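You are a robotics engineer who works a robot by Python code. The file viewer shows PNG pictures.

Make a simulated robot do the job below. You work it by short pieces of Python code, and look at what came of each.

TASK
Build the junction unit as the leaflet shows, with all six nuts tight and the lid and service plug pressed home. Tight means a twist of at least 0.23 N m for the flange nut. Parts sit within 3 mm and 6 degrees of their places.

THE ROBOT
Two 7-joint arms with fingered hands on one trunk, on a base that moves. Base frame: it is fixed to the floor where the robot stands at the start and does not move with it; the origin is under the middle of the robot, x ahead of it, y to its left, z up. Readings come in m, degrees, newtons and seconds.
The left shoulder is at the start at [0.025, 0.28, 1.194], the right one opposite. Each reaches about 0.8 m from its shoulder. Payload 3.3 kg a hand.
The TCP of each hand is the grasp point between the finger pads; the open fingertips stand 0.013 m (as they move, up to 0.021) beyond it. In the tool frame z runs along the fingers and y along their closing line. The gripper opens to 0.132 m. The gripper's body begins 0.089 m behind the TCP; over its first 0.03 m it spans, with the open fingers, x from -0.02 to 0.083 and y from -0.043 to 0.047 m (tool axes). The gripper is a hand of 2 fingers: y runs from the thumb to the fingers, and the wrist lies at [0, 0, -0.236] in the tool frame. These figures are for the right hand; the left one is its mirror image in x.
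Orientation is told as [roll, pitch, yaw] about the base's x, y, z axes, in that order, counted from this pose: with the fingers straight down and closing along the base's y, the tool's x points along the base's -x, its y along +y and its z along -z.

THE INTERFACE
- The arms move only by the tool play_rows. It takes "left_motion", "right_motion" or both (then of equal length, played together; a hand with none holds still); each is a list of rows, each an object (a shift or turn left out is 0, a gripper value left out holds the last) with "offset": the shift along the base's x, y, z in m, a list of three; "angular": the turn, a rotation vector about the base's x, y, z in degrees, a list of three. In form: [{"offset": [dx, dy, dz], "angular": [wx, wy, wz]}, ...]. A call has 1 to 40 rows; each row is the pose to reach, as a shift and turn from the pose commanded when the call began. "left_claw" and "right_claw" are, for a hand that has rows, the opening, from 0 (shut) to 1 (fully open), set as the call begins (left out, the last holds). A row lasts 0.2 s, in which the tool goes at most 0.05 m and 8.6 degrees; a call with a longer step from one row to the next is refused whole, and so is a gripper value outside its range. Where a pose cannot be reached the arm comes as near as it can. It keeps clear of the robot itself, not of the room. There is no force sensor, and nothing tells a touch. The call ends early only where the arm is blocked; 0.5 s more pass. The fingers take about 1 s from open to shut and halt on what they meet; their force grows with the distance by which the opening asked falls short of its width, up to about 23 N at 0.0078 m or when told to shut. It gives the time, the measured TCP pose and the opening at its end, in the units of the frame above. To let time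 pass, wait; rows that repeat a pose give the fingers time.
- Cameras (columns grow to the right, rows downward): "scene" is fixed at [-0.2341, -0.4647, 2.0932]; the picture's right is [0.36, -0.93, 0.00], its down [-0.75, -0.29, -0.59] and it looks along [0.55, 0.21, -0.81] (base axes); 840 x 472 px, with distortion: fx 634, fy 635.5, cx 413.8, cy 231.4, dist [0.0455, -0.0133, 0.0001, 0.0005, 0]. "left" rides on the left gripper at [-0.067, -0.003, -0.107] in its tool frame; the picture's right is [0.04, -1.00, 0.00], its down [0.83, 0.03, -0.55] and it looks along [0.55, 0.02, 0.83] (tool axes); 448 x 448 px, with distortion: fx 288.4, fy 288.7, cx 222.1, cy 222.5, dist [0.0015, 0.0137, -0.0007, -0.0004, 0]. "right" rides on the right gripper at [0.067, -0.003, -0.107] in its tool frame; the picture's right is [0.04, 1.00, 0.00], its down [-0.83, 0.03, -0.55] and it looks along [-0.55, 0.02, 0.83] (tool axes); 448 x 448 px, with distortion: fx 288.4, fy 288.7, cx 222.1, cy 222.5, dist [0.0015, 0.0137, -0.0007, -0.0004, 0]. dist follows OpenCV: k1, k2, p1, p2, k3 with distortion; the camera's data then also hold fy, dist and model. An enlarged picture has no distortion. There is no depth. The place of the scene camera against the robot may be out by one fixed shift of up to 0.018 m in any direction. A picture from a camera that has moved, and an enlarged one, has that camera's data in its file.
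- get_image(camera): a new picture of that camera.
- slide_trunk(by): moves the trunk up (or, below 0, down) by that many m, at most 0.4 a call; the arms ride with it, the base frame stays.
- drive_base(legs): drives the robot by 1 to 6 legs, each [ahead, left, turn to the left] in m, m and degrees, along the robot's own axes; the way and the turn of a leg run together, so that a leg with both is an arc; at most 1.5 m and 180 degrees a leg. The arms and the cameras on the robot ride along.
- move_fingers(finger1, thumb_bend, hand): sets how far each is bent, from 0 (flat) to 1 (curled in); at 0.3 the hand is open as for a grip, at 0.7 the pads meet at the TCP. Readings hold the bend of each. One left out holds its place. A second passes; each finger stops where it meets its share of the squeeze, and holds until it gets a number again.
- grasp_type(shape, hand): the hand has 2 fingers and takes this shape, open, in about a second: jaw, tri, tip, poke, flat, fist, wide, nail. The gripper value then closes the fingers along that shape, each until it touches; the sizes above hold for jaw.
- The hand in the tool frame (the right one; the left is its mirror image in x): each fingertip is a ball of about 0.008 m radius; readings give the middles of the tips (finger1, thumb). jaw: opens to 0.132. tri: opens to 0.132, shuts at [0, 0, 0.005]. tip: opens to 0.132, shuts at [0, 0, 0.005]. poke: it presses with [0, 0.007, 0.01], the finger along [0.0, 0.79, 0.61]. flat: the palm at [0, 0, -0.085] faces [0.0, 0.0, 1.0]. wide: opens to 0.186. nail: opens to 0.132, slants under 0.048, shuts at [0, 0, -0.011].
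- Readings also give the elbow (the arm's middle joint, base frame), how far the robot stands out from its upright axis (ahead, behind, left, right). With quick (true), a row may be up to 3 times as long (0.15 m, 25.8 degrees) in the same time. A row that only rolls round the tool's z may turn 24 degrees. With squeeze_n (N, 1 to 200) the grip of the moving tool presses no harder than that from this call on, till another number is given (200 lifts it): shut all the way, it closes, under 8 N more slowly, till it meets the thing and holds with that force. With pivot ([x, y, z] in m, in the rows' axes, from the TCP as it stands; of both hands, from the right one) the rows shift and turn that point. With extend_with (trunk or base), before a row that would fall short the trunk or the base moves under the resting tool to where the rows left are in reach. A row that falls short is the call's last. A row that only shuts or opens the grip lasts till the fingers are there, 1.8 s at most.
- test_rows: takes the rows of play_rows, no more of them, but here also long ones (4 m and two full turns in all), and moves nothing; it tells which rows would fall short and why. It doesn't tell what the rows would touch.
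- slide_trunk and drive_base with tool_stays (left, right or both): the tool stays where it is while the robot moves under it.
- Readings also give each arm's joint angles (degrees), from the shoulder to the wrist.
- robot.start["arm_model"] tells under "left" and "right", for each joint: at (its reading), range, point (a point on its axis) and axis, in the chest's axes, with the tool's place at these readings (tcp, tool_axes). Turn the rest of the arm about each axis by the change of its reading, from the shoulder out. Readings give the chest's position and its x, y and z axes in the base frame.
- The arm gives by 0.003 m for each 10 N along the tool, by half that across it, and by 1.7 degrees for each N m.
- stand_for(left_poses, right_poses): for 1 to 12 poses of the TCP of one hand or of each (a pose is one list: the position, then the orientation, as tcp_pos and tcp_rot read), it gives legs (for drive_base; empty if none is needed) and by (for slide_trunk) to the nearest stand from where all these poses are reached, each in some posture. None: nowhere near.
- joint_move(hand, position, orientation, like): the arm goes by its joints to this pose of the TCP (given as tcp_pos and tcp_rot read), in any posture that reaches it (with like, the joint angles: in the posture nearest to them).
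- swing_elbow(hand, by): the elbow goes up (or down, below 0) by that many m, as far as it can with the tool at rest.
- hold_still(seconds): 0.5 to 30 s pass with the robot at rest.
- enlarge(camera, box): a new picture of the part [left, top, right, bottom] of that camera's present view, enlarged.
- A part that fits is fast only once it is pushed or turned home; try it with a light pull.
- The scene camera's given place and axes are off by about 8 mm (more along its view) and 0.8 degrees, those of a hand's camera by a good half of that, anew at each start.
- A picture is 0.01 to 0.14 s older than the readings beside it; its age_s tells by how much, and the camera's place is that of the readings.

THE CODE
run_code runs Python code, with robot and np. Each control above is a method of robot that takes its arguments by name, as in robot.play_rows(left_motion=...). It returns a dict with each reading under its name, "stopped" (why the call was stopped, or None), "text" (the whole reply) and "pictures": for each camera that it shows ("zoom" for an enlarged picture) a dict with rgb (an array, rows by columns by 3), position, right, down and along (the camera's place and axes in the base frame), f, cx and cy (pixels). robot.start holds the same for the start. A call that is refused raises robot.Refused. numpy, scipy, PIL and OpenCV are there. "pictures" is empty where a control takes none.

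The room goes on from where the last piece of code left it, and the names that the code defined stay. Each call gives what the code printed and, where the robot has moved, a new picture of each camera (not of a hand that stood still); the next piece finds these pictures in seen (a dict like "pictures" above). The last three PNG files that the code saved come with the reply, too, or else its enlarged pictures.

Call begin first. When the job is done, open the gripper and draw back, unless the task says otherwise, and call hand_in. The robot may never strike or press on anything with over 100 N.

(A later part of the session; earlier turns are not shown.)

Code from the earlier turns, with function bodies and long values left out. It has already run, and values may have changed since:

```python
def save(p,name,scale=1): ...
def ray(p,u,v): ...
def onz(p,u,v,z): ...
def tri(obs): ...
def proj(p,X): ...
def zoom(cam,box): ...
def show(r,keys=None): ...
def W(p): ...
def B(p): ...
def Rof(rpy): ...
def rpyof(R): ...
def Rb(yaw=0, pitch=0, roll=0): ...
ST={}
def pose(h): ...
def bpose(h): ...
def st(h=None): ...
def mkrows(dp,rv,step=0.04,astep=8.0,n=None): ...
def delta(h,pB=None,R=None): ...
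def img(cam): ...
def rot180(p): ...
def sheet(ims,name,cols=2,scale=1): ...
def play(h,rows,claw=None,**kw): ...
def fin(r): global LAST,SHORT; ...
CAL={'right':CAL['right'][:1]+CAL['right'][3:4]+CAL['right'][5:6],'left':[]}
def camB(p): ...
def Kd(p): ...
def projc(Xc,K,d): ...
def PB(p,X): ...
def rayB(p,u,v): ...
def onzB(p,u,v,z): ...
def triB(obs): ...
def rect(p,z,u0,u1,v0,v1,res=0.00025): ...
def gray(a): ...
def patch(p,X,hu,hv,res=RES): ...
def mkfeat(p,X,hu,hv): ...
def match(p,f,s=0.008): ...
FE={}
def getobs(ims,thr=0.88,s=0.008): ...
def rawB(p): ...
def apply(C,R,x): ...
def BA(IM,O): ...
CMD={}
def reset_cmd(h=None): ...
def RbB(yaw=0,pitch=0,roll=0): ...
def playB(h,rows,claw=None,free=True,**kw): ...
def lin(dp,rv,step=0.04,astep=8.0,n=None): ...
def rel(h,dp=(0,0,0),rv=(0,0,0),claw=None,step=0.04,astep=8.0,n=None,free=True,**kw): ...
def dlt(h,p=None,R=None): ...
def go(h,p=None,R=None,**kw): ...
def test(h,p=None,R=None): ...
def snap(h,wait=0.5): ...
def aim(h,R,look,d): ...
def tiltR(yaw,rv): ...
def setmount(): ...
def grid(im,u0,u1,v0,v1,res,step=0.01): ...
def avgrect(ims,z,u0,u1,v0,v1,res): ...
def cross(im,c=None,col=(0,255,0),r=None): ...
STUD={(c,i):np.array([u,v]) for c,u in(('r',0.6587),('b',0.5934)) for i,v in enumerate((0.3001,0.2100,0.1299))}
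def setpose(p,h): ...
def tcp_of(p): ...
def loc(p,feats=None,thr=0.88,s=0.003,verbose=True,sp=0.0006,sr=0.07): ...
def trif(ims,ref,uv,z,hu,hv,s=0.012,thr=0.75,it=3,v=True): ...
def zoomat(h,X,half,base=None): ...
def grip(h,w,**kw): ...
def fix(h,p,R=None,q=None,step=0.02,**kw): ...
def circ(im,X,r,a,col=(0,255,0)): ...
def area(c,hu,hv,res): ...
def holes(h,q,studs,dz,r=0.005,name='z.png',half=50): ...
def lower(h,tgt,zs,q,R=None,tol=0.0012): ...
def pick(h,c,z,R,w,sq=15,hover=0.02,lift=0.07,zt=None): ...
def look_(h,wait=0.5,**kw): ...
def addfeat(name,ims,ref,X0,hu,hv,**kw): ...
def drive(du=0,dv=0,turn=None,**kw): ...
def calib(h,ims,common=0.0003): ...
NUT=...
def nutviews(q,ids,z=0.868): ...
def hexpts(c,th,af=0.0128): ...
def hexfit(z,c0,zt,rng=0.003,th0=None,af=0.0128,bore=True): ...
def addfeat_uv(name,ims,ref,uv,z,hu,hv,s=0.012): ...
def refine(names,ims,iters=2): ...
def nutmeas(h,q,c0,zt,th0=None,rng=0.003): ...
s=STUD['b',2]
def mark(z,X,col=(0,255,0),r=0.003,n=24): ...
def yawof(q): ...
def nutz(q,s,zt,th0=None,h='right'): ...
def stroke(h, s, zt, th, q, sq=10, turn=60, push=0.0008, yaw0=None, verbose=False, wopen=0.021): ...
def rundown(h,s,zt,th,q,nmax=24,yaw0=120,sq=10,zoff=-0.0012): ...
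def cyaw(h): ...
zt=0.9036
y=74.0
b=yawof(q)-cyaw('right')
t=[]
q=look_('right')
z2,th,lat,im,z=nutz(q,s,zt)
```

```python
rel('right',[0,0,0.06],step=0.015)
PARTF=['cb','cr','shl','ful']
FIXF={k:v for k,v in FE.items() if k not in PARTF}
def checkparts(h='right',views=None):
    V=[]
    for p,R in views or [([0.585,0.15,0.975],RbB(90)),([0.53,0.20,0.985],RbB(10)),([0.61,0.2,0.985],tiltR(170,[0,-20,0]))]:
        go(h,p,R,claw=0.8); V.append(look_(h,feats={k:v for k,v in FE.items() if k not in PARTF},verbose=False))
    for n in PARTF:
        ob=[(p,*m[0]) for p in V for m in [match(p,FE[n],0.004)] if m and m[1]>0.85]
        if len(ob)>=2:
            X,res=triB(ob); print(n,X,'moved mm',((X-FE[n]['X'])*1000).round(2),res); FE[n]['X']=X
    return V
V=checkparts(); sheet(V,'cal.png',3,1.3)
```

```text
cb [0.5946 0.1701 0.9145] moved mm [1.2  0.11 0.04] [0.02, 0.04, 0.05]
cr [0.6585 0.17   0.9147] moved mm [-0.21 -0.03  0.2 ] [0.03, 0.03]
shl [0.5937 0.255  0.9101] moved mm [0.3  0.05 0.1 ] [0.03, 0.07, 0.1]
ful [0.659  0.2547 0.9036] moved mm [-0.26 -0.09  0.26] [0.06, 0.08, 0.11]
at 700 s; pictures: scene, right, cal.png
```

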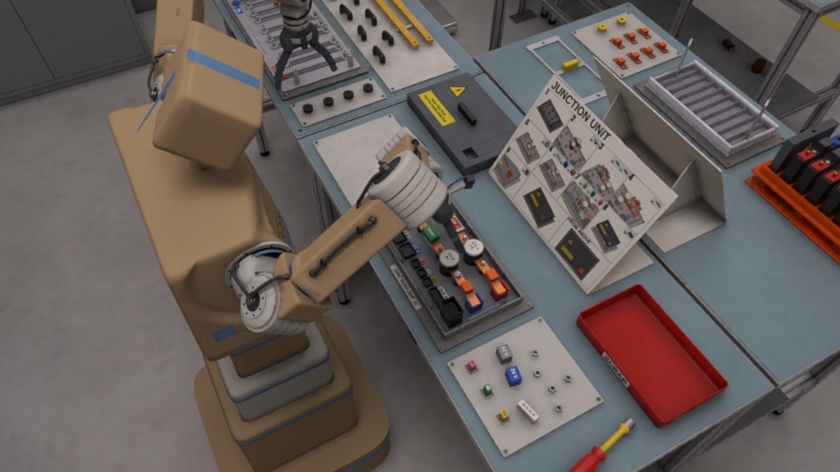

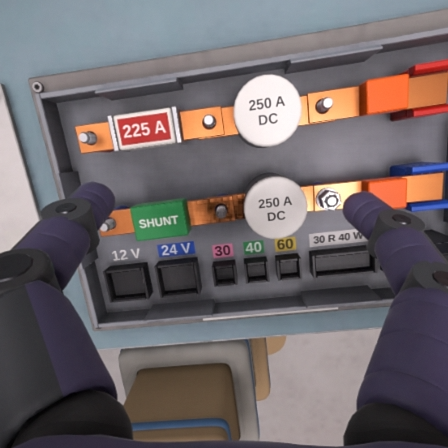

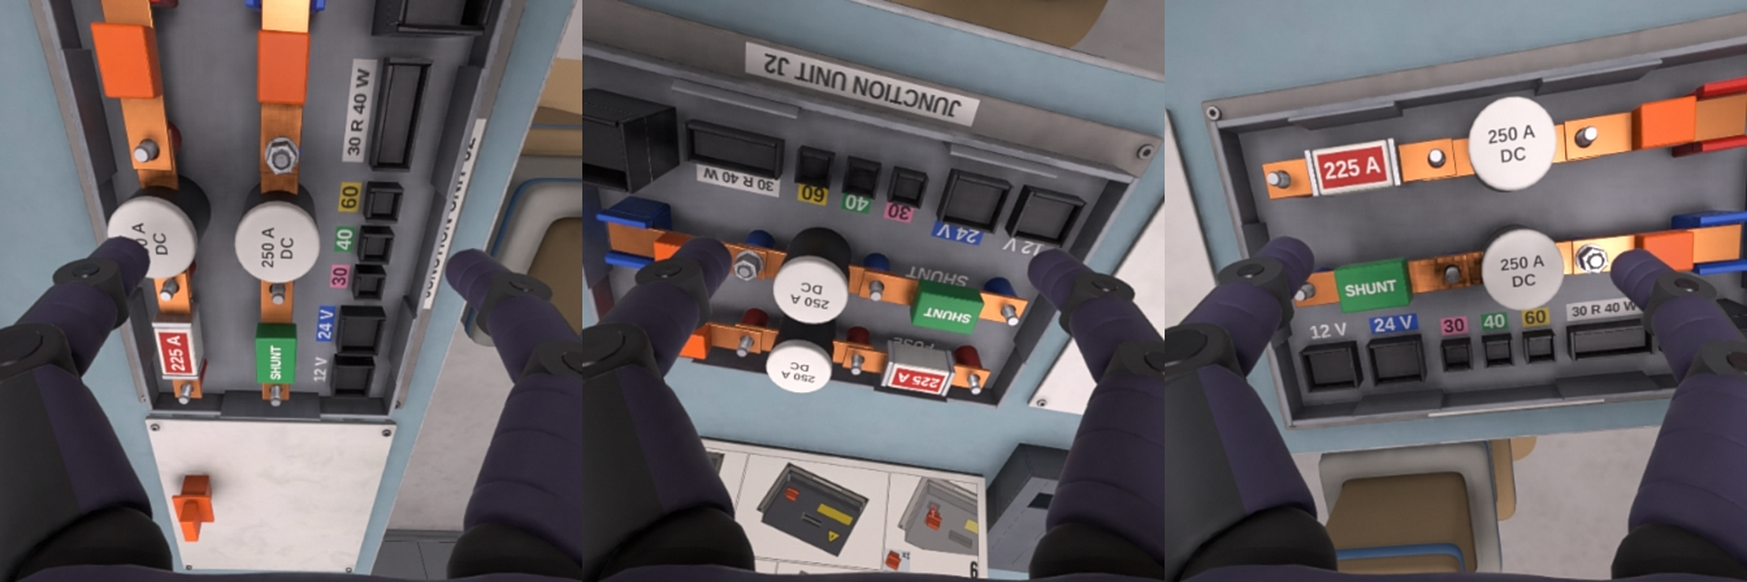

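```python
def fingerpts(p,R,w):
    y0=w/2+0.008; out=[]
    for sg,j1,j2 in((1,(0.0184,0.0155),(0.0316,0.051)),(-1,(0.0136,0.019),(0.036,0.050))):
        a=np.array([0,sg*y0,0.005]);b=np.array([0,sg*(y0+j1[0]),0.005-j1[1]]);c=np.array([0,sg*(y0+j2[0]),0.005-j2[1]])
        for k in np.linspace(0,1,9): out.append([*(p+R@(a+(b-a)*k)),0.008+0.0008*k])
        for k in np.linspace(0,1,9): out.append([*(p+R@(b+(c-b)*k)),0.009+0.002*k])
    return np.array(out)
def sdf(o,X):
    dz=X[:,2]-o['top']
    if 'r' in o: dh=np.linalg.norm(X[:,:2]-o['c'],axis=1)-o['r']
    else:
        a=np.radians(o.get('yaw',0)); d=X[:,:2]-o['c']; e=np.abs(np.c_[d@[np.cos(a),np.sin(a)],d@[-np.sin(a),np.cos(a)]])-o['h']
        dh=np.linalg.norm(np.maximum(e,0),axis=1)+np.minimum(e.max(1),0)
    return np.hypot(np.maximum(dh,0),np.maximum(dz,0))+np.minimum(np.maximum(dh,dz),0)
def box(c,h,top,yaw=0): return dict(c=np.array(c),h=np.array(h),top=top,yaw=yaw)
def cyl(c,r,top): return dict(c=np.array(c),r=r,top=top)
OB=dict(cb=cyl((0.5946,0.170),0.022,0.9147),cr=cyl((0.6585,0.170),0.022,0.9147),shunt=box((0.5937,0.255),(0.013,0.020),0.910),fuse=box((0.659,0.2547),(0.0142,0.0275),0.9047),
 bbb=box((0.5934,0.093),(0.010,0.0125),0.9075),bbr=box((0.6587,0.093),(0.010,0.0125),0.9075),plugs=box((0.534,0.050),(0.020,0.024),0.915),
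 wfar=box((0.693,0.18),(0.004,0.16),0.893),wnear=box((0.501,0.18),(0.004,0.16),0.893),wleft=box((0.597,0.336),(0.10,0.004),0.893),wright=box((0.597,0.027),(0.10,0.004),0.893),
 r12=box((0.588,-0.069),(0.013,0.0145),0.8835,-7),r24=box((0.5778,-0.119),(0.013,0.0145),0.8835,-10),res=box((0.5606,-0.192),(0.0075,0.024),0.8796,12),
 f60=box((0.5164,-0.1782),(0.007,0.007),0.8817),f40=box((0.5158,-0.1185),(0.007,0.007),0.8817),f30=box((0.5152,-0.059),(0.007,0.007),0.8817))
for k,v in STUD.items(): OB['stud%s%d'%k]=cyl(v,0.0075,0.9047)
NUT[1]=np.array([0.6503,-0.0945]);NUT[2]=np.array([0.628,-0.1346]);NUT[3]=np.array([0.6348,-0.1755]);NUT[4]=np.array([0.6222,-0.2145]);NUT[5]=np.array([0.677,-0.172])
for i in range(1,6): OB['nut%d'%i]=cyl(NUT[i],0.008,0.8675)
def clear(p,R,w,skip=()):
    F=fingerpts(np.asarray(p),R,w); d={k:(sdf(o,F)-F[:,3]).min() for k,o in OB.items() if k not in skip}
    k=min(d,key=d.get); return round(d[k]*1000,1),k
for k,v in STUD.items():
    print(k,[(y,*clear([*v,0.9062],RbB(y),0.020,['stud%s%d'%k])) for y in (50,55,60,120,125,130)])
for k,v in STUD.items(): print(k,test('right',[*v,0.906],RbB(90))[:150])
for i in range(1,6): print(i,test('right',[*NUT[i],0.87],RbB(90))[:150])
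```

```text
('r', 0) [(50, np.float64(-3.5), 'fuse'), (55, np.float64(-1.7), 'fuse'), (60, np.float64(0.1), 'fuse'), (120, np.float64(0.5), 'fuse'), (125, np.float64(-1.4), 'fuse'), (130, np.float64(-3.4), 'fuse')]
('r', 1) [(50, np.float64(-3.8), 'fuse'), (55, np.float64(-1.9), 'fuse'), (60, np.float64(-0.1), 'fuse'), (120, np.float64(-0.4), 'fuse'), (125, np.float64(-2.3), 'fuse'), (130, np.float64(-4.1), 'fuse')]
('r', 2) [(50, np.float64(0.2), 'cr'), (55, np.float64(2.5), 'cr'), (60, np.float64(4.5), 'cr'), (120, np.float64(4.7), 'cr'), (125, np.float64(2.6), 'cr'), (130, np.float64(0.4), 'cr')]
('b', 0) [(50, np.float64(2.4), 'shunt'), (55, np.float64(4.6), 'shunt'), (60, np.float64(6.7), 'shunt'), (120, np.float64(7.1), 'shunt'), (125, np.float64(5.0), 'shunt'), (130, np.float64(2.7), 'shunt')]
('b', 1) [(50, np.float64(-0.7), 'cb'), (55, np.float64(1.7), 'cb'), (60, np.float64(3.8), 'cb'), (120, np.float64(5.2), 'cb'), (125, np.float64(3.3), 'cb'), (130, np.float64(1.1), 'cb')]
('b', 2) [(50, np.float64(1.2), 'cb'), (55, np.float64(3.3), 'cb'), (60, np.float64(5.3), 'cb'), (120, np.float64(3.9), 'cb'), (125, np.float64(1.8), 'cb'), (130, np.float64(-0.6), 'cb')]
('r', 0) right hand would fall short: row 10, 11 (row 10: the arm would meet the robot's body; short by 0.011 m and 7.0 degrees; no clear posture reaches the l
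('r', 1) every row is in reach
('r', 2) every row is in reach
('b', 0) every row is in reach
('b', 1) every row is in reach
('b', 2) every row is in reach
1 every row is in reach
2 every row is in reach
3 every row is in reach
4 every row is in reach
5 right hand would fall short: row 11 (row 11: joint 3 at its end (1 is at the shoulder); short by 0.025 m and 5.0 degrees; another posture of the arm r
at 700 s; pictures: scene
```

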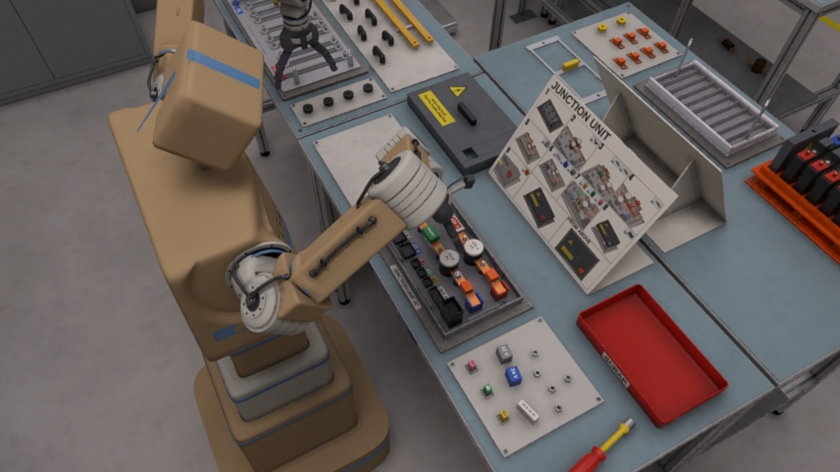

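```python
t=[]
for ims in (CAL['right'],CAL['left']):
  for z in (0.9047,0.9057):
    for k,(u,v) in STUD.items(): t.append(cross(avgrect(ims,z,u-.008,u+.008,v-.008,v+.008,0.00007),r=0.003/0.00007))
sheet(t,'cal.png',6)
q=V[-1]
for n in ('cb','f40','ful'):
    z=zoomat('right',FE[n]['X'],40,q); m1=match(q,FE[n],0.002); m2=match(z,FE[n],0.002)
    X1=onzB(q,*m1[0],FE[n]['X'][2]);X2=onzB(z,*m2[0],FE[n]['X'][2]); print(n,(X2-X1)*1000,PB(q,X2)-PB(q,X1))
```

```text
cb [-0.2583 -0.2047  0.    ] [0.3328 0.3338]
f40 [-0.3768 -0.2974  0.    ] [0.3783 0.3665]
ful [-0.2385 -0.2168  0.    ] [0.3673 0.3142]
at 700 s; pictures: cal.png
```

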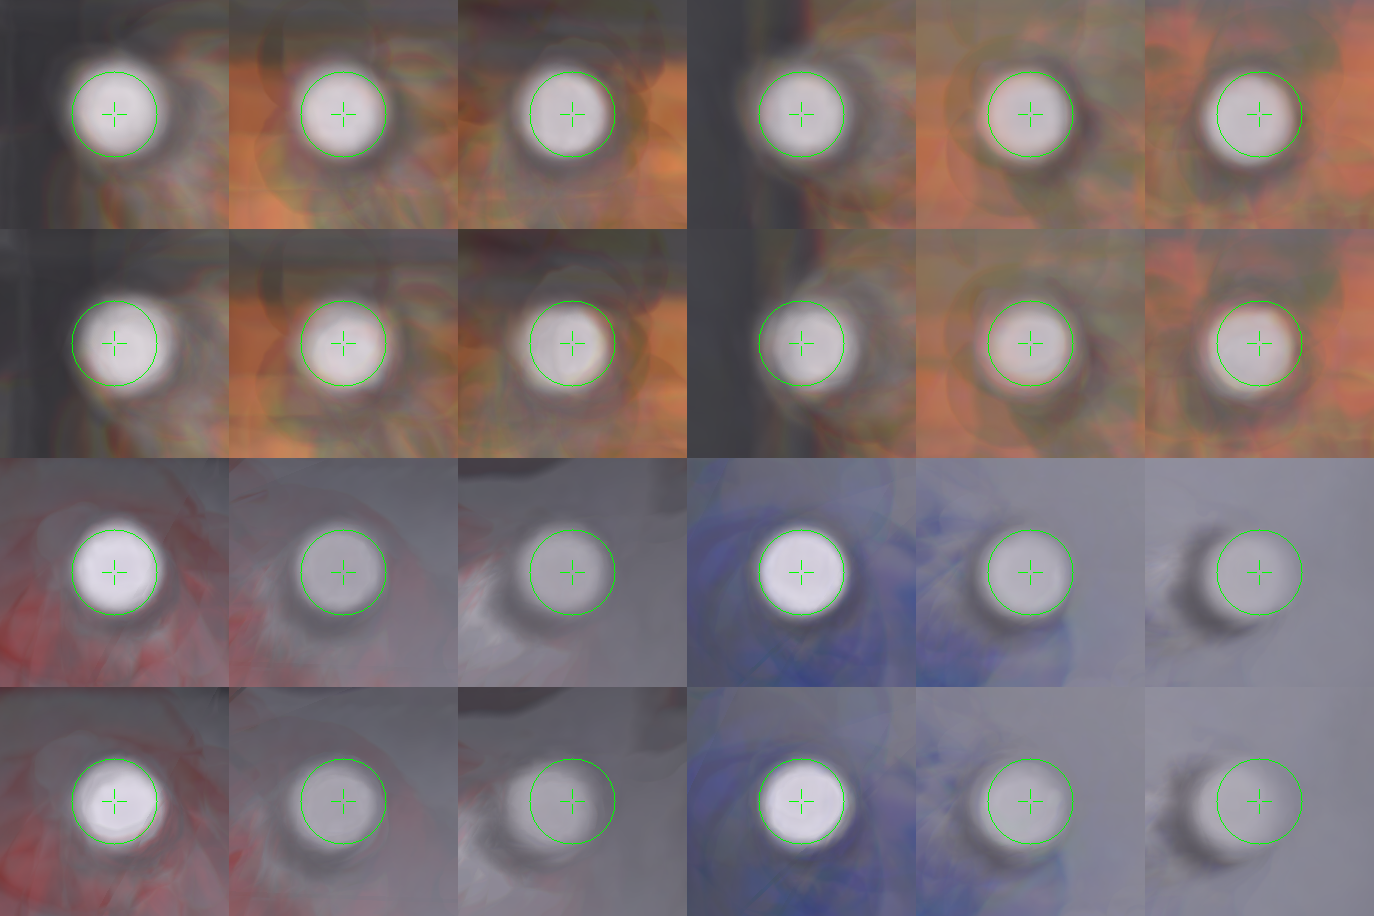

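```python
STUD={(c,i):np.array([u,v]) for c,u in(('r',0.6590),('b',0.5933)) for i,v in enumerate((0.3000,0.2101,0.1303))}
def zoomat(h,X,half,base=None):
    if base is None: base=setpose(img(h),h)
    q=PB(base,X); x=float(np.clip(q[0],half,448-half)); y=float(np.clip(q[1],half,448-half))
    z=zoom(h,[x-half,y-half,x+half,y+half]); z['h']=h; z['C'],z['Rc']=base['C'],base['Rc']
    m=z['f']/288.4; z['cx']+=(m-1)/2; z['cy']+=(m-1)/2; return z
def picknut(i,h='right'):
    c=NUT[i]
    if CMD[h]['p'][2]<0.95: rel(h,[0,0,0.96-CMD[h]['p'][2]],step=0.02)
    go(h,[*c,0.96],RbB(90),claw=0.024/0.132); go(h,[*c,0.905],RbB(90),step=0.02); q=look_(h,verbose=False)
    assert not SHORT
    c,th,im0,z=nutmeas(h,q,c,0.8675)
    opts=[(clear([*c,0.870],RbB(y),0.024,['nut%d'%i]),y) for y in (th+90+60*np.arange(-3,3)) if -20<y<190]
    opts.sort(key=lambda o:-min(o[0][0],5)+abs(o[1]-100)*0.005); print(c,round(th,1),opts[:2])
    y=opts[0][1]
    fix(h,[*c,0.895],RbB(y),q); q=look_(h,verbose=False); assert not SHORT
    c,th,im,z=nutmeas(h,q,c,0.8675,th0=th)
    fix(h,[*c,0.875],RbB(y),q,step=0.007); q=look_(h,verbose=False); assert not SHORT
    c,th,im,z=nutmeas(h,q,c,0.8675,th0=th)
    fix(h,[*c,0.8703],None,q,step=0.005); q=look_(h)
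    c,th,im1,z1=nutmeas(h,q,c,0.8675,th0=th); e=np.r_[c,0.8703]-tcp_of(q)[0]; print('err',e*1000)
    if np.abs(e).max()>0.0006: rel(h,e*0.8); q=look_(h)
    grip(h,0,squeeze_n=10); q0=look_(h,verbose=False); dz=tcp_of(q0)[0][2]-0.8675
    rel(h,[0,0,0.024],step=0.008); q1=look_(h,verbose=False); t,_=tcp_of(q1)
    c,th,im3,z3=nutmeas(h,q1,t[:2],t[2]-dz,th0=th); off=tcp_of(q1)[1].T@np.r_[c-t[:2],0]
    print('in hand',off*1000,'dz',dz,'opening',ST[h+'_opening'],'ang',(th+90-yawof(q1)+30)%60-30)
    rel(h,[0,0,0.065],step=0.02); OB.pop('nut%d'%i,None)
    sheet([im0,z1,z3,im3],'pick.png',4)
    return dz,off
def setnut(key,dz,yaw,h='right'):
    s=STUD[key]
    go(h,[*s,0.958],RbB(yaw),step=0.03); assert not SHORT; q=look_(h,verbose=False)
    fix(h,[*s,0.928],RbB(yaw),q,step=0.008); assert not SHORT; q=look_(h)
    ztouch=0.9047+0.012+dz
    for k in range(3):
        fix(h,[*s,ztouch+0.002],RbB(yaw),q,step=0.004,free=False); q=look_(h)
        if np.abs(tcp_of(q)[0][:2]-s).max()<0.0005: break
    z0=zoomat(h,[*s,0.905],45,q); t=[mark(z0,[*s,0.9047])]
    fix(h,[*s,ztouch-0.001],None,q,step=0.002,free=False); q=look_(h)
    e0=tcp_of(q)[0][2]-CMD[h]['p'][2]
    for k in range(7):
        d=s-tcp_of(q)[0][:2]
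        rel(h,[*(d*0.5),-0.0016],free=False); q=look_(h)
        if tcp_of(q)[0][2]-CMD[h]['p'][2]-e0>0.0013: break
    t.append(zoomat(h,[*s,0.905],45,q)); sheet(t,'z.png',2)
    print('nut top',tcp_of(q)[0][2]-dz)
    return q
dz,off=picknut(1)
q=setnut(('r',2),dz,120)
```

```text
[ 0.6503 -0.0953] 30.8 [((np.float64(8.8), 'nut2'), np.float64(120.83167867581452)), ((np.float64(5.1), 'r12'), np.float64(60.831678675814516))]
loc 1 maxerr 0.01 tcp [ 0.6504 -0.0949  0.8708] [  0.08  -0.29 121.08] vs cmd mm [ 0.  -0.1 -0.2]
err [ 0.3843 -0.4092 -0.5026]
in hand [ 0.2099 -0.0428 -0.0009] dz 0.003292109407582733 opening 0.0103 ang -0.8825772174454443
loc 3 maxerr 0.12 tcp [0.6579 0.1311 0.9268] [ -0.05  -0.08 120.14] vs cmd mm [-0.5 -0.9  0.2]
loc 3 maxerr 0.14 tcp [0.6591 0.1308 0.922 ] [ -0.03  -0.02 119.66] vs cmd mm [-0.4 -0.4  0.2]
loc 3 maxerr 0.10 tcp [0.6591 0.1304 0.922 ] [  0.12  -0.03 120.09] vs cmd mm [-0.3 -0.3  0.2]
loc 3 maxerr 0.09 tcp [0.6594 0.1299 0.9203] [  0.11   0.05 120.21] vs cmd mm [ 0.2 -0.6  1.5]
loc 3 maxerr 0.07 tcp [0.659  0.1306 0.9178] [  0.04   0.04 120.17] vs cmd mm [-0.  -0.2  0.6]
loc 3 maxerr 0.11 tcp [0.659  0.1302 0.9167] [  0.11   0.01 120.15] vs cmd mm [ 0.  -0.4  1.1]
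loc 3 maxerr 0.17 tcp [0.6591 0.1305 0.9147] [  0.12   0.01 120.14] vs cmd mm [ 0.1 -0.2  0.7]
loc 3 maxerr 0.12 tcp [0.6589 0.1304 0.9129] [  0.11  -0.03 120.1 ] vs cmd mm [-0.1 -0.2  0.5]
loc 3 maxerr 0.10 tcp [0.659  0.1305 0.9115] [  0.09   0.03 120.19] vs cmd mm [-0.1  0.   0.7]
loc 3 maxerr 0.09 tcp [0.659  0.1306 0.9111] [  0.07   0.05 120.17] vs cmd mm [-0.1  0.2  1.8]
loc 4 maxerr 0.13 tcp [0.659  0.1306 0.9104] [  0.1   -0.   120.13] vs cmd mm [-0.1  0.3  2.8]
nut top 0.9070804832014958
at 730 s; pictures: scene, right, pick.png, z.png
```

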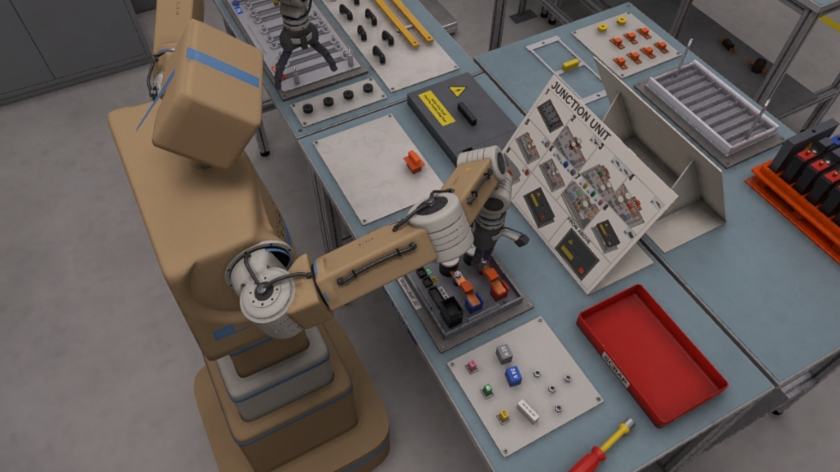

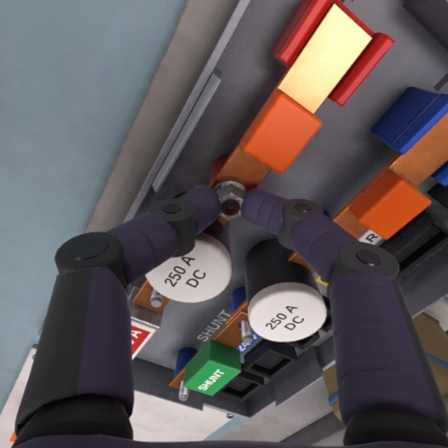

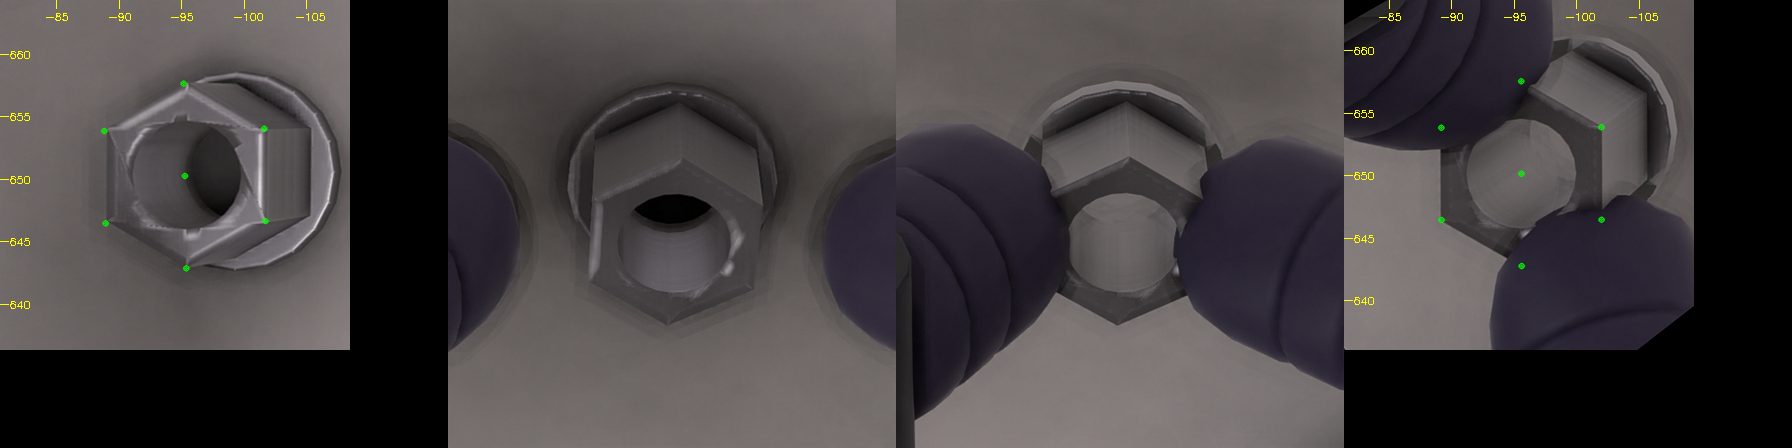

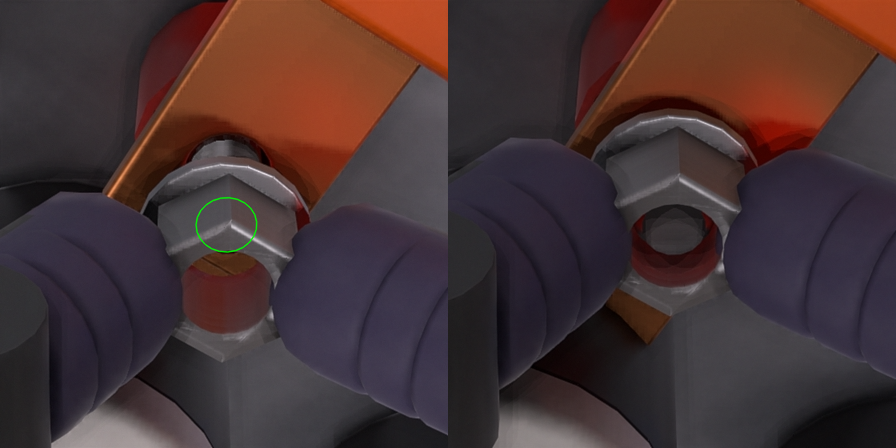

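```python
def start_turn(h,s,ylo,wopen=0.020):
    rel(h,[0,0,0.0005],[0,0,ylo-cyaw(h)],free=False); q=look_(h)
    grip(h,wopen); rel(h,[0,0,0.0015],free=False); q=look_(h)
    z2,th,lat,im,z=nutz(q,s,0.908,h=h); print('z %.4f th %.1f lat %.1f'%(z2,th,lat*1e3))
    return z2,th,q,z
def rundown(h,s,zt,th,q,ylo=58,yhi=122,nmax=28,sq=10,gz=0.003,wopen=0.020):
    t=[]; z0=zt
    for k in range(nmax):
        y=th+90; y=y+60*np.floor((yhi+8-y)/60); y1=min(y,yhi)
        if y1-ylo<4: y1=yhi; y+=60
        tg=np.r_[s,zt+gz]
        fix(h,tg,RbB(y1),q,free=False,astep=8.5); q=look_(h,wait=0,verbose=False)
        if SHORT: print('short'); break
        e=tg-tcp_of(q)[0]
        if np.abs(e).max()>0.0006: rel(h,e*0.8,free=False)
        grip(h,0,squeeze_n=sq)
        rel(h,[0,0,-0.0006],[0,0,ylo-y1],free=False,astep=8.5); op=ST[h+'_opening']
        grip(h,wopen); q=look_(h,wait=0,verbose=False)
        z2,th,lat,im,z=nutz(q,s,zt,h=h); t.append(z)
        lag=(th+90-(y+yawof(q)-y1)+30)%60-30
        print(k,'y %.0f/%.0f z %.4f th %.1f lag %.1f lat %.1f'%(y,y1,z2,th,lag,lat*1e3),'tcpz %.4f'%tcp_of(q)[0][2],op,len(q['used']))
        zt=max(zt-0.0002*(y1-ylo)/60,0.9033)
        zt=max(zt+np.clip(z2-0.0003-zt,-0.0002,0.0002),0.9033)
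        if (abs(lag)>7 and k>8) or abs(lat)>0.0015 or SHORT: break
        if k==5 and z0-z2<-0.0002+0.0006: print('not sinking?')
    sheet(t[:2]+t[-4:],'z.png',3)
    return zt,th,q
s=STUD['r',2]
z2,th,q,z=start_turn('right',s,58)
zt,th,q=rundown('right',s,min(z2,0.9085),th,q)
```

```text
loc 5 maxerr 0.14 tcp [0.6587 0.1303 0.9104] [-0.16  0.16 58.03] vs cmd mm [-0.4  0.   2.3]
loc 6 maxerr 0.37 tcp [0.6586 0.13   0.9103] [-0.09  0.27 58.06] vs cmd mm [-0.4 -0.3  0.7]
z 0.9086 th 29.4 lat -0.3
0 y 119/119 z 0.9084 th 30.3 lag 2.3 lat -0.3 tcpz 0.9102 0.0113 6
1 y 120/120 z 0.9082 th 30.7 lag 2.7 lat -0.3 tcpz 0.9106 0.0099 5
2 y 121/121 z 0.9079 th 30.7 lag 2.6 lat -0.3 tcpz 0.9100 0.0101 5
3 y 121/121 z 0.9077 th 30.6 lag 2.5 lat -0.3 tcpz 0.9106 0.01 6
4 y 121/121 z 0.9076 th 30.4 lag 2.4 lat -0.3 tcpz 0.9104 0.0107 5
5 y 120/120 z 0.9073 th 29.9 lag 2.2 lat -0.3 tcpz 0.9095 0.0091 4
6 y 120/120 z 0.9072 th 30.4 lag 2.3 lat -0.3 tcpz 0.9093 0.0086 5
7 y 120/120 z 0.9070 th 29.9 lag 2.1 lat -0.3 tcpz 0.9090 0.0099 5
8 y 120/120 z 0.9067 th 30.2 lag 2.0 lat -0.3 tcpz 0.9092 0.0106 5
9 y 120/120 z 0.9065 th 30.3 lag 2.2 lat -0.3 tcpz 0.9085 0.0101 4
10 y 120/120 z 0.9063 th 29.8 lag 2.0 lat -0.3 tcpz 0.9088 0.008 4
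11 y 120/120 z 0.9061 th 30.0 lag 1.9 lat -0.3 tcpz 0.9086 0.0089 4
12 y 120/120 z 0.9059 th 29.9 lag 2.1 lat -0.3 tcpz 0.9092 0.0083 5
13 y 120/120 z 0.9058 th 30.4 lag 2.0 lat -0.3 tcpz 0.9090 0.0093 5
14 y 120/120 z 0.9055 th 29.5 lag 1.8 lat -0.3 tcpz 0.9072 0.008 4
15 y 120/120 z 0.9053 th 30.6 lag 2.5 lat -0.3 tcpz 0.9078 0.0083 5
16 y 121/121 z 0.9051 th 31.6 lag 3.5 lat -0.3 tcpz 0.9071 0.0087 4
17 y 122/122 z 0.9048 th 34.2 lag 6.4 lat -0.3 tcpz 0.9071 0.0125 3
18 y 124/122 z 0.9046 th 31.0 lag 0.7 lat -0.3 tcpz 0.9069 0.0097 4
19 y 121/121 z 0.9044 th 29.8 lag 1.6 lat -0.3 tcpz 0.9067 0.0099 4
20 y 120/120 z 0.9043 th 29.1 lag 1.2 lat -0.3 tcpz 0.9060 0.0107 3
21 y 119/119 z 0.9040 th 32.8 lag 5.0 lat -0.3 tcpz 0.9065 0.0116 4
22 y 123/122 z 0.9041 th 19.3 lag -9.5 lat -0.4 tcpz 0.9061 0.0123 3
at 886 s; pictures: scene, right, z.png
```

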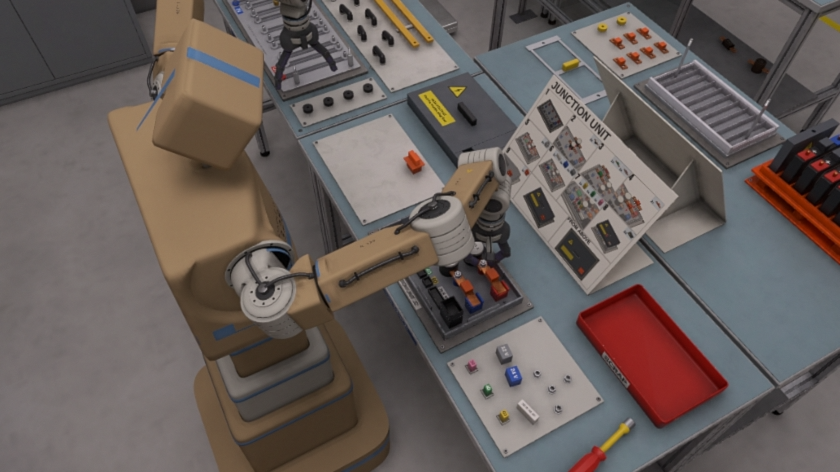

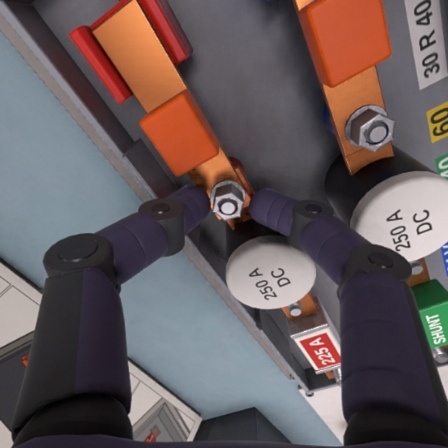

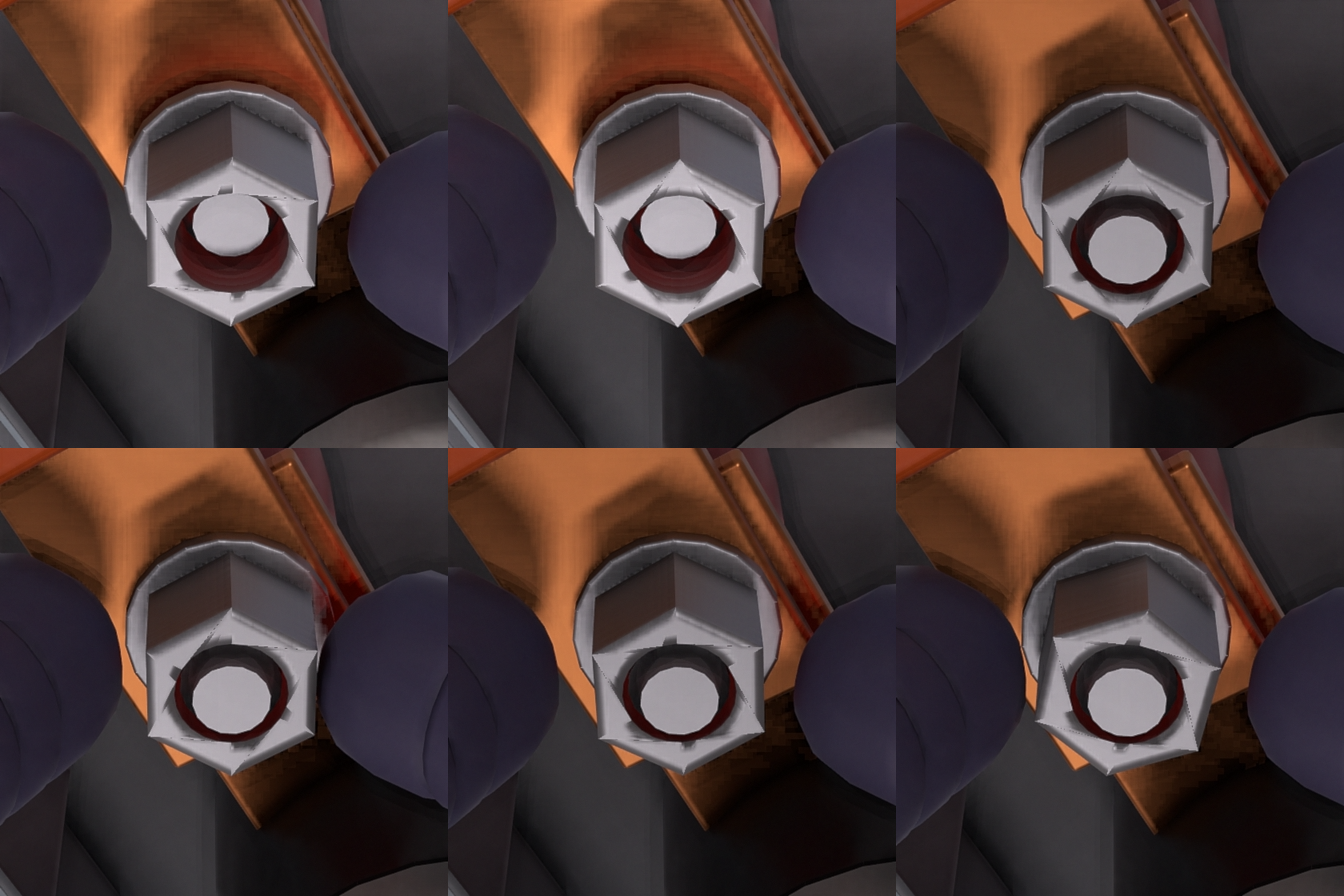

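```python
TORQ={('b',2):1.29/1.7}
def tighten(h,key,th,q,zt=0.9037,ylo=58,yhi=122,wopen=0.020):
    s=STUD[key]
    y=th+90; y=y+60*np.floor((yhi+8-y)/60); y=min(y,yhi+3)
    tg=np.r_[s,zt+0.0028]
    fix(h,tg,RbB(y+3),q,free=False); q=look_(h,verbose=False)
    rel(h,tg-tcp_of(q)[0],[0,0,-3],free=False); q=look_(h); b=yawof(q)-cyaw(h)
    grip(h,0,squeeze_n=200); t=[]; G=[]
    for k in range(9):
        if k: rel(h,rv=[0,0,-3],free=False)
        q=look_(h,verbose=False); z=zoomat(h,[*s,0.901],38,q); t.append(z)
        c,th_,im,sc=hexfit(z,s,zt+0.0003,th0=th-2,rng=0.001); g=yawof(q)-cyaw(h)-b; G.append(g)
        print(k,'cmd %.1f give %.2f'%(cyaw(h),g),'nut %.1f'%th_,ST[h+'_opening'],len(q['used']))
        if g>1.05 or cyaw(h)<ylo-2 or (k>3 and g<max(G)-0.2): break
    grip(h,wopen); q=look_(h,verbose=False); print('give after release %.2f'%(yawof(q)-cyaw(h)-b))
    z2,th2,lat,im,z=nutz(q,s,zt,h=h); print('z %.4f angle %.1f -> %.1f, twist %.2f N m'%(z2,th,th2,max(G)/1.7))
    TORQ[key]=max(TORQ.get(key,0),max(G)/1.7)
    sheet([t[0],t[-1],z],'z2.png',3)
    return th2,q
th,q=tighten('right',('r',2),th,q)
```

```text
loc 5 maxerr 0.12 tcp [0.659  0.1306 0.9064] [  0.3    0.04 109.14] vs cmd mm [-0.2 -0.1  0.7]
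0 cmd 109.3 give -0.20 nut 19.0 0.0082 4
1 cmd 106.3 give 0.29 nut 18.7 0.0081 4
2 cmd 103.3 give 0.34 nut 17.3 0.0078 4
3 cmd 100.3 give 0.44 nut 17.1 0.0079 3
4 cmd 97.3 give 0.34 nut 14.1 0.008 3
5 cmd 94.3 give 0.52 nut 11.1 0.008 4
6 cmd 91.3 give 0.37 nut 7.1 0.008 4
7 cmd 88.3 give 0.15 nut 4.3 0.008 3
give after release 0.09
z 0.9042 angle 19.3 -> 4.2, twist 0.31 N m
at 901 s; pictures: scene, right, z2.png
```

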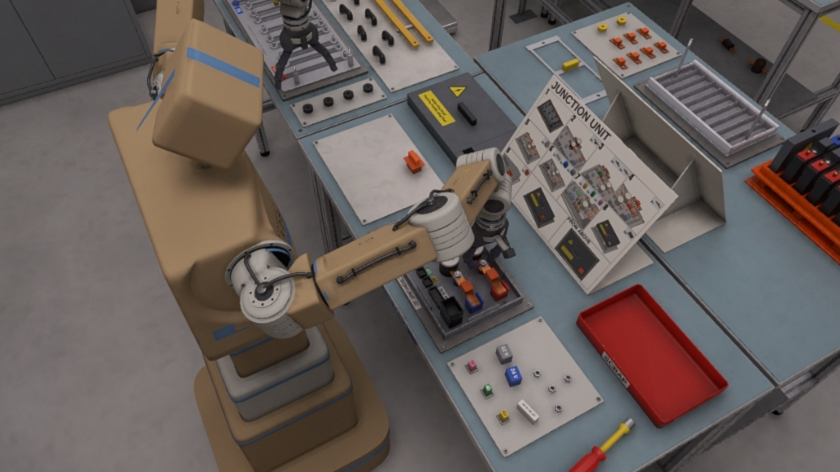

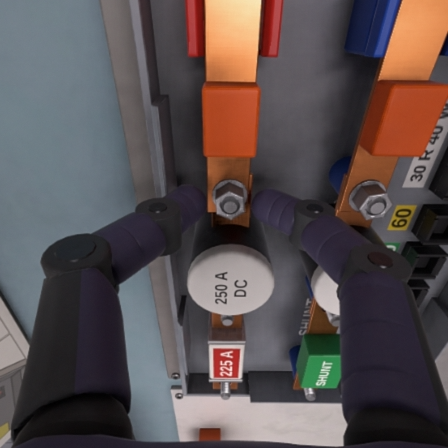

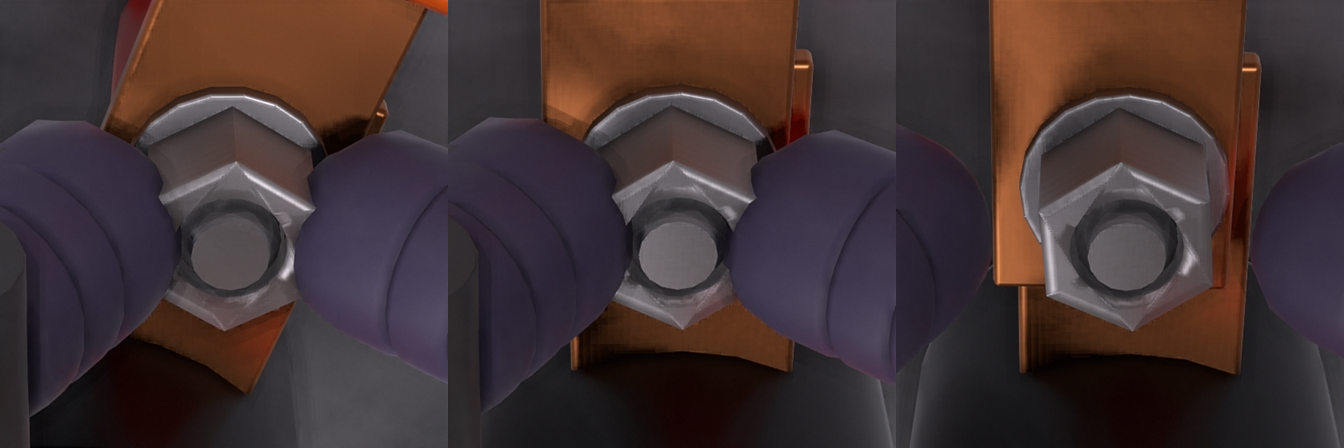

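```python
def tighten(h,key,th,q,zt=0.9037,ylo=58,yhi=122,wopen=0.020,gz=0.0030,gmax=1.05,stepd=3):
    s=STUD[key]
    y=th+90; y=y+60*np.floor((yhi+8-y)/60); y=min(y,yhi+3)
    tg=np.r_[s,zt+gz]
    fix(h,tg,RbB(y+3),q,free=False); q=look_(h,verbose=False)
    rel(h,tg-tcp_of(q)[0],[0,0,-3],free=False); q=look_(h); b=yawof(q)-cyaw(h)
    grip(h,0,squeeze_n=200); t=[]; G=[]; th_=th; T=[]
    for k in range(25):
        if k: rel(h,rv=[0,0,-stepd],free=False)
        q=look_(h,wait=0,verbose=False); z=zoomat(h,[*s,0.901],38,q); t.append(z)
        c,th_,im,sc=hexfit(z,s,zt+0.0003,th0=th_-1,rng=0.001); g=yawof(q)-cyaw(h)-b; G.append(g)
        lag=(th_+90-yawof(q)+15)%60-15
        print(k,'cmd %.1f give %.2f'%(cyaw(h),g),'nut %.1f lag %.1f'%(th_,lag),ST[h+'_opening'],len(q['used']),'tcp',tcp_of(q)[0])
        if g>gmax or cyaw(h)<ylo+1 or lag>16: break
    grip(h,wopen); q=look_(h,verbose=False); print('give after release %.2f'%(yawof(q)-cyaw(h)-b))
    z2,th2,lat,im,z=nutz(q,s,zt,h=h); print('z %.4f angle %.1f -> %.1f, twist %.2f N m'%(z2,th,th2,max(G)/1.7))
    TORQ[key]=max(G)/1.7
    sheet([t[0],t[-1],z],'z2.png',3)
    return th2,q
th,q=tighten('right',('r',2),th,q)
```

```text
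loc 4 maxerr 0.12 tcp [0.6587 0.1303 0.9076] [ 0.28  0.1  94.18] vs cmd mm [-1.2  0.3  0.8]
0 cmd 94.3 give -0.02 nut 5.1 lag 1.0 0.0099 4 tcp [0.6586 0.1302 0.907 ]
1 cmd 91.3 give 0.69 nut 4.0 lag 2.1 0.0099 4 tcp [0.6586 0.1301 0.9069]
2 cmd 88.3 give 0.29 nut 4.3 lag 5.8 0.0099 3 tcp [0.6588 0.13   0.907 ]
3 cmd 85.3 give 0.32 nut 2.1 lag 6.6 0.0099 3 tcp [0.6589 0.1299 0.9072]
4 cmd 82.3 give 0.51 nut 59.5 lag 6.8 0.0099 3 tcp [0.6587 0.1299 0.9072]
5 cmd 79.3 give 0.72 nut 56.4 lag 6.5 0.0099 4 tcp [0.6587 0.13   0.907 ]
6 cmd 76.3 give 0.23 nut 55.5 lag 9.1 0.0099 4 tcp [0.6587 0.1302 0.907 ]
7 cmd 73.3 give 0.68 nut 51.9 lag 8.1 0.0099 4 tcp [0.6586 0.1301 0.9071]
8 cmd 70.3 give 0.33 nut 50.0 lag 9.4 0.0099 4 tcp [0.6586 0.13   0.9071]
9 cmd 67.3 give 0.66 nut 47.2 lag 9.4 0.0099 4 tcp [0.6587 0.1302 0.907 ]
10 cmd 64.3 give 0.41 nut 44.8 lag 10.2 0.0099 4 tcp [0.6586 0.1301 0.9071]
11 cmd 61.3 give 0.39 nut 41.3 lag 9.8 0.0099 4 tcp [0.6586 0.1301 0.9071]
12 cmd 58.3 give 0.50 nut 38.8 lag 10.1 0.0099 5 tcp [0.6586 0.1301 0.9074]
give after release 0.36
z 0.9040 angle 4.2 -> 39.1, twist 0.42 N m
at 913 s; pictures: scene, right, z2.png
```

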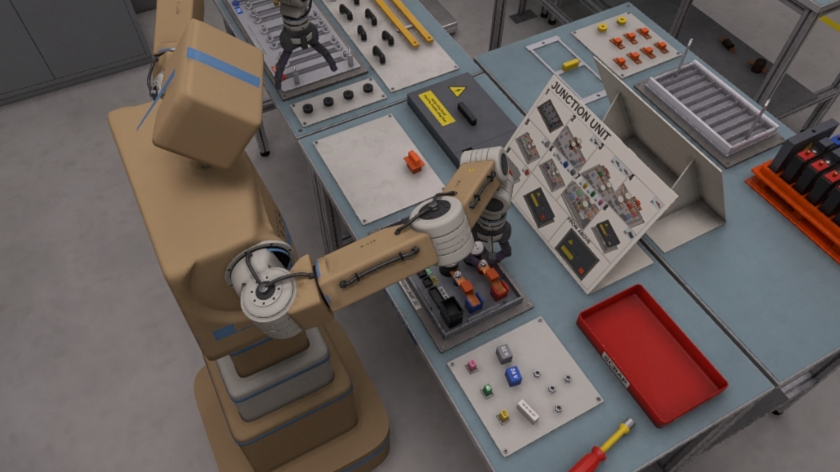

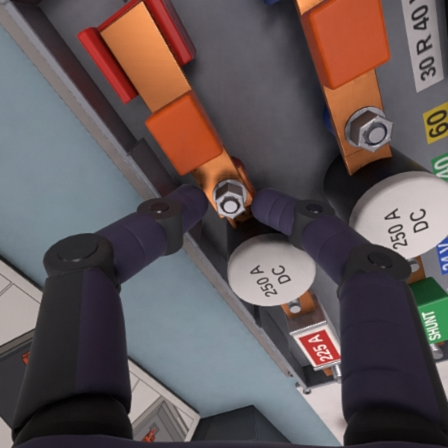

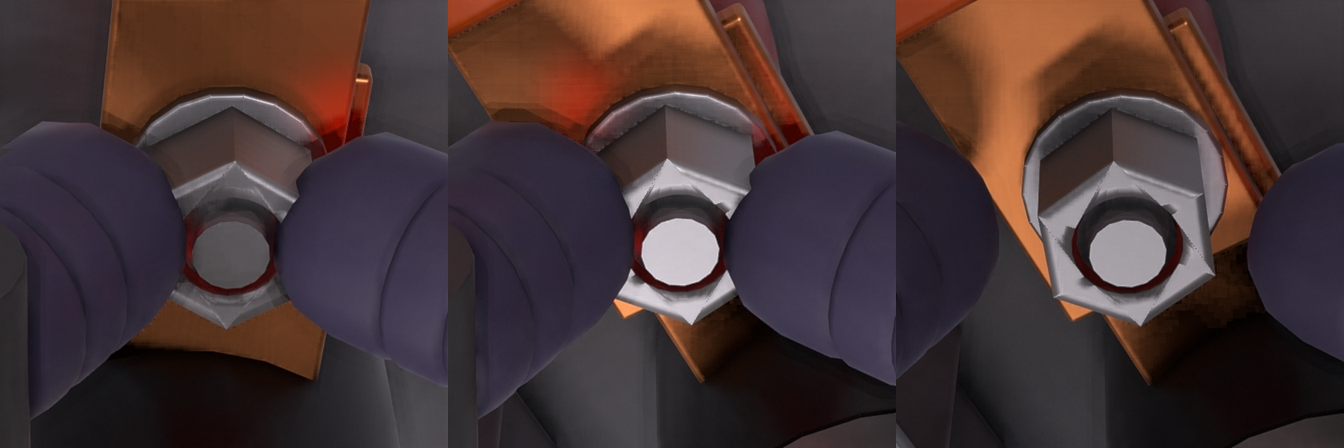

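```python
rel('right',[0,0,0.03],step=0.015); rel('right',rv=[0,0,55],free=False); rel('right',rv=[0,0,-3],free=False); q=look_('right',verbose=False); b=yawof(q)-cyaw('right'); g=[]
for k in range(12):
    rel('right',rv=[0,0,-3],free=False); q=look_('right',wait=0,verbose=False); g.append(yawof(q)-cyaw('right')-b)
print('free',np.round(g,2),np.mean(g),b)
fix('right',[*s,0.915],RbB(125),q); q=look_('right')
th,q=tighten('right',('r',2),th,q,gmax=1.3)
```

```text
free [ 0.06  0.01 -0.1   0.46  0.43  0.19 -0.1  -0.12 -0.21  0.21  0.04 -0.01] 0.07233489606980825 0.0018830885635878758
loc 3 maxerr 0.18 tcp [0.6589 0.1301 0.9143] [ -0.08   0.33 124.71] vs cmd mm [-0.8  0.1  0.2]
loc 4 maxerr 0.15 tcp [0.6587 0.1304 0.9064] [ -0.14  -0.11 125.32] vs cmd mm [-1.1 -0.1 -0. ]
0 cmd 125.3 give -0.28 nut 39.6 lag 4.5 0.0101 4 tcp [0.659  0.1308 0.9065]
1 cmd 122.3 give -0.07 nut 38.7 lag 6.5 0.01 4 tcp [0.6588 0.1317 0.9063]
2 cmd 119.3 give -0.18 nut 38.8 lag 9.7 0.0092 4 tcp [0.6587 0.1321 0.9062]
3 cmd 116.3 give 0.46 nut 38.6 lag 11.8 0.009 3 tcp [0.6583 0.1326 0.9061]
4 cmd 113.3 give 0.23 nut 38.5 lag 15.0 0.009 5 tcp [0.6586 0.1324 0.9062]
5 cmd 110.3 give 0.55 nut 38.4 lag 17.5 0.0089 4 tcp [0.6583 0.1328 0.9061]
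give after release 0.18
z 0.9044 angle 39.1 -> 39.0, twist 0.33 N m
at 933 s; pictures: scene, right, z2.png
```

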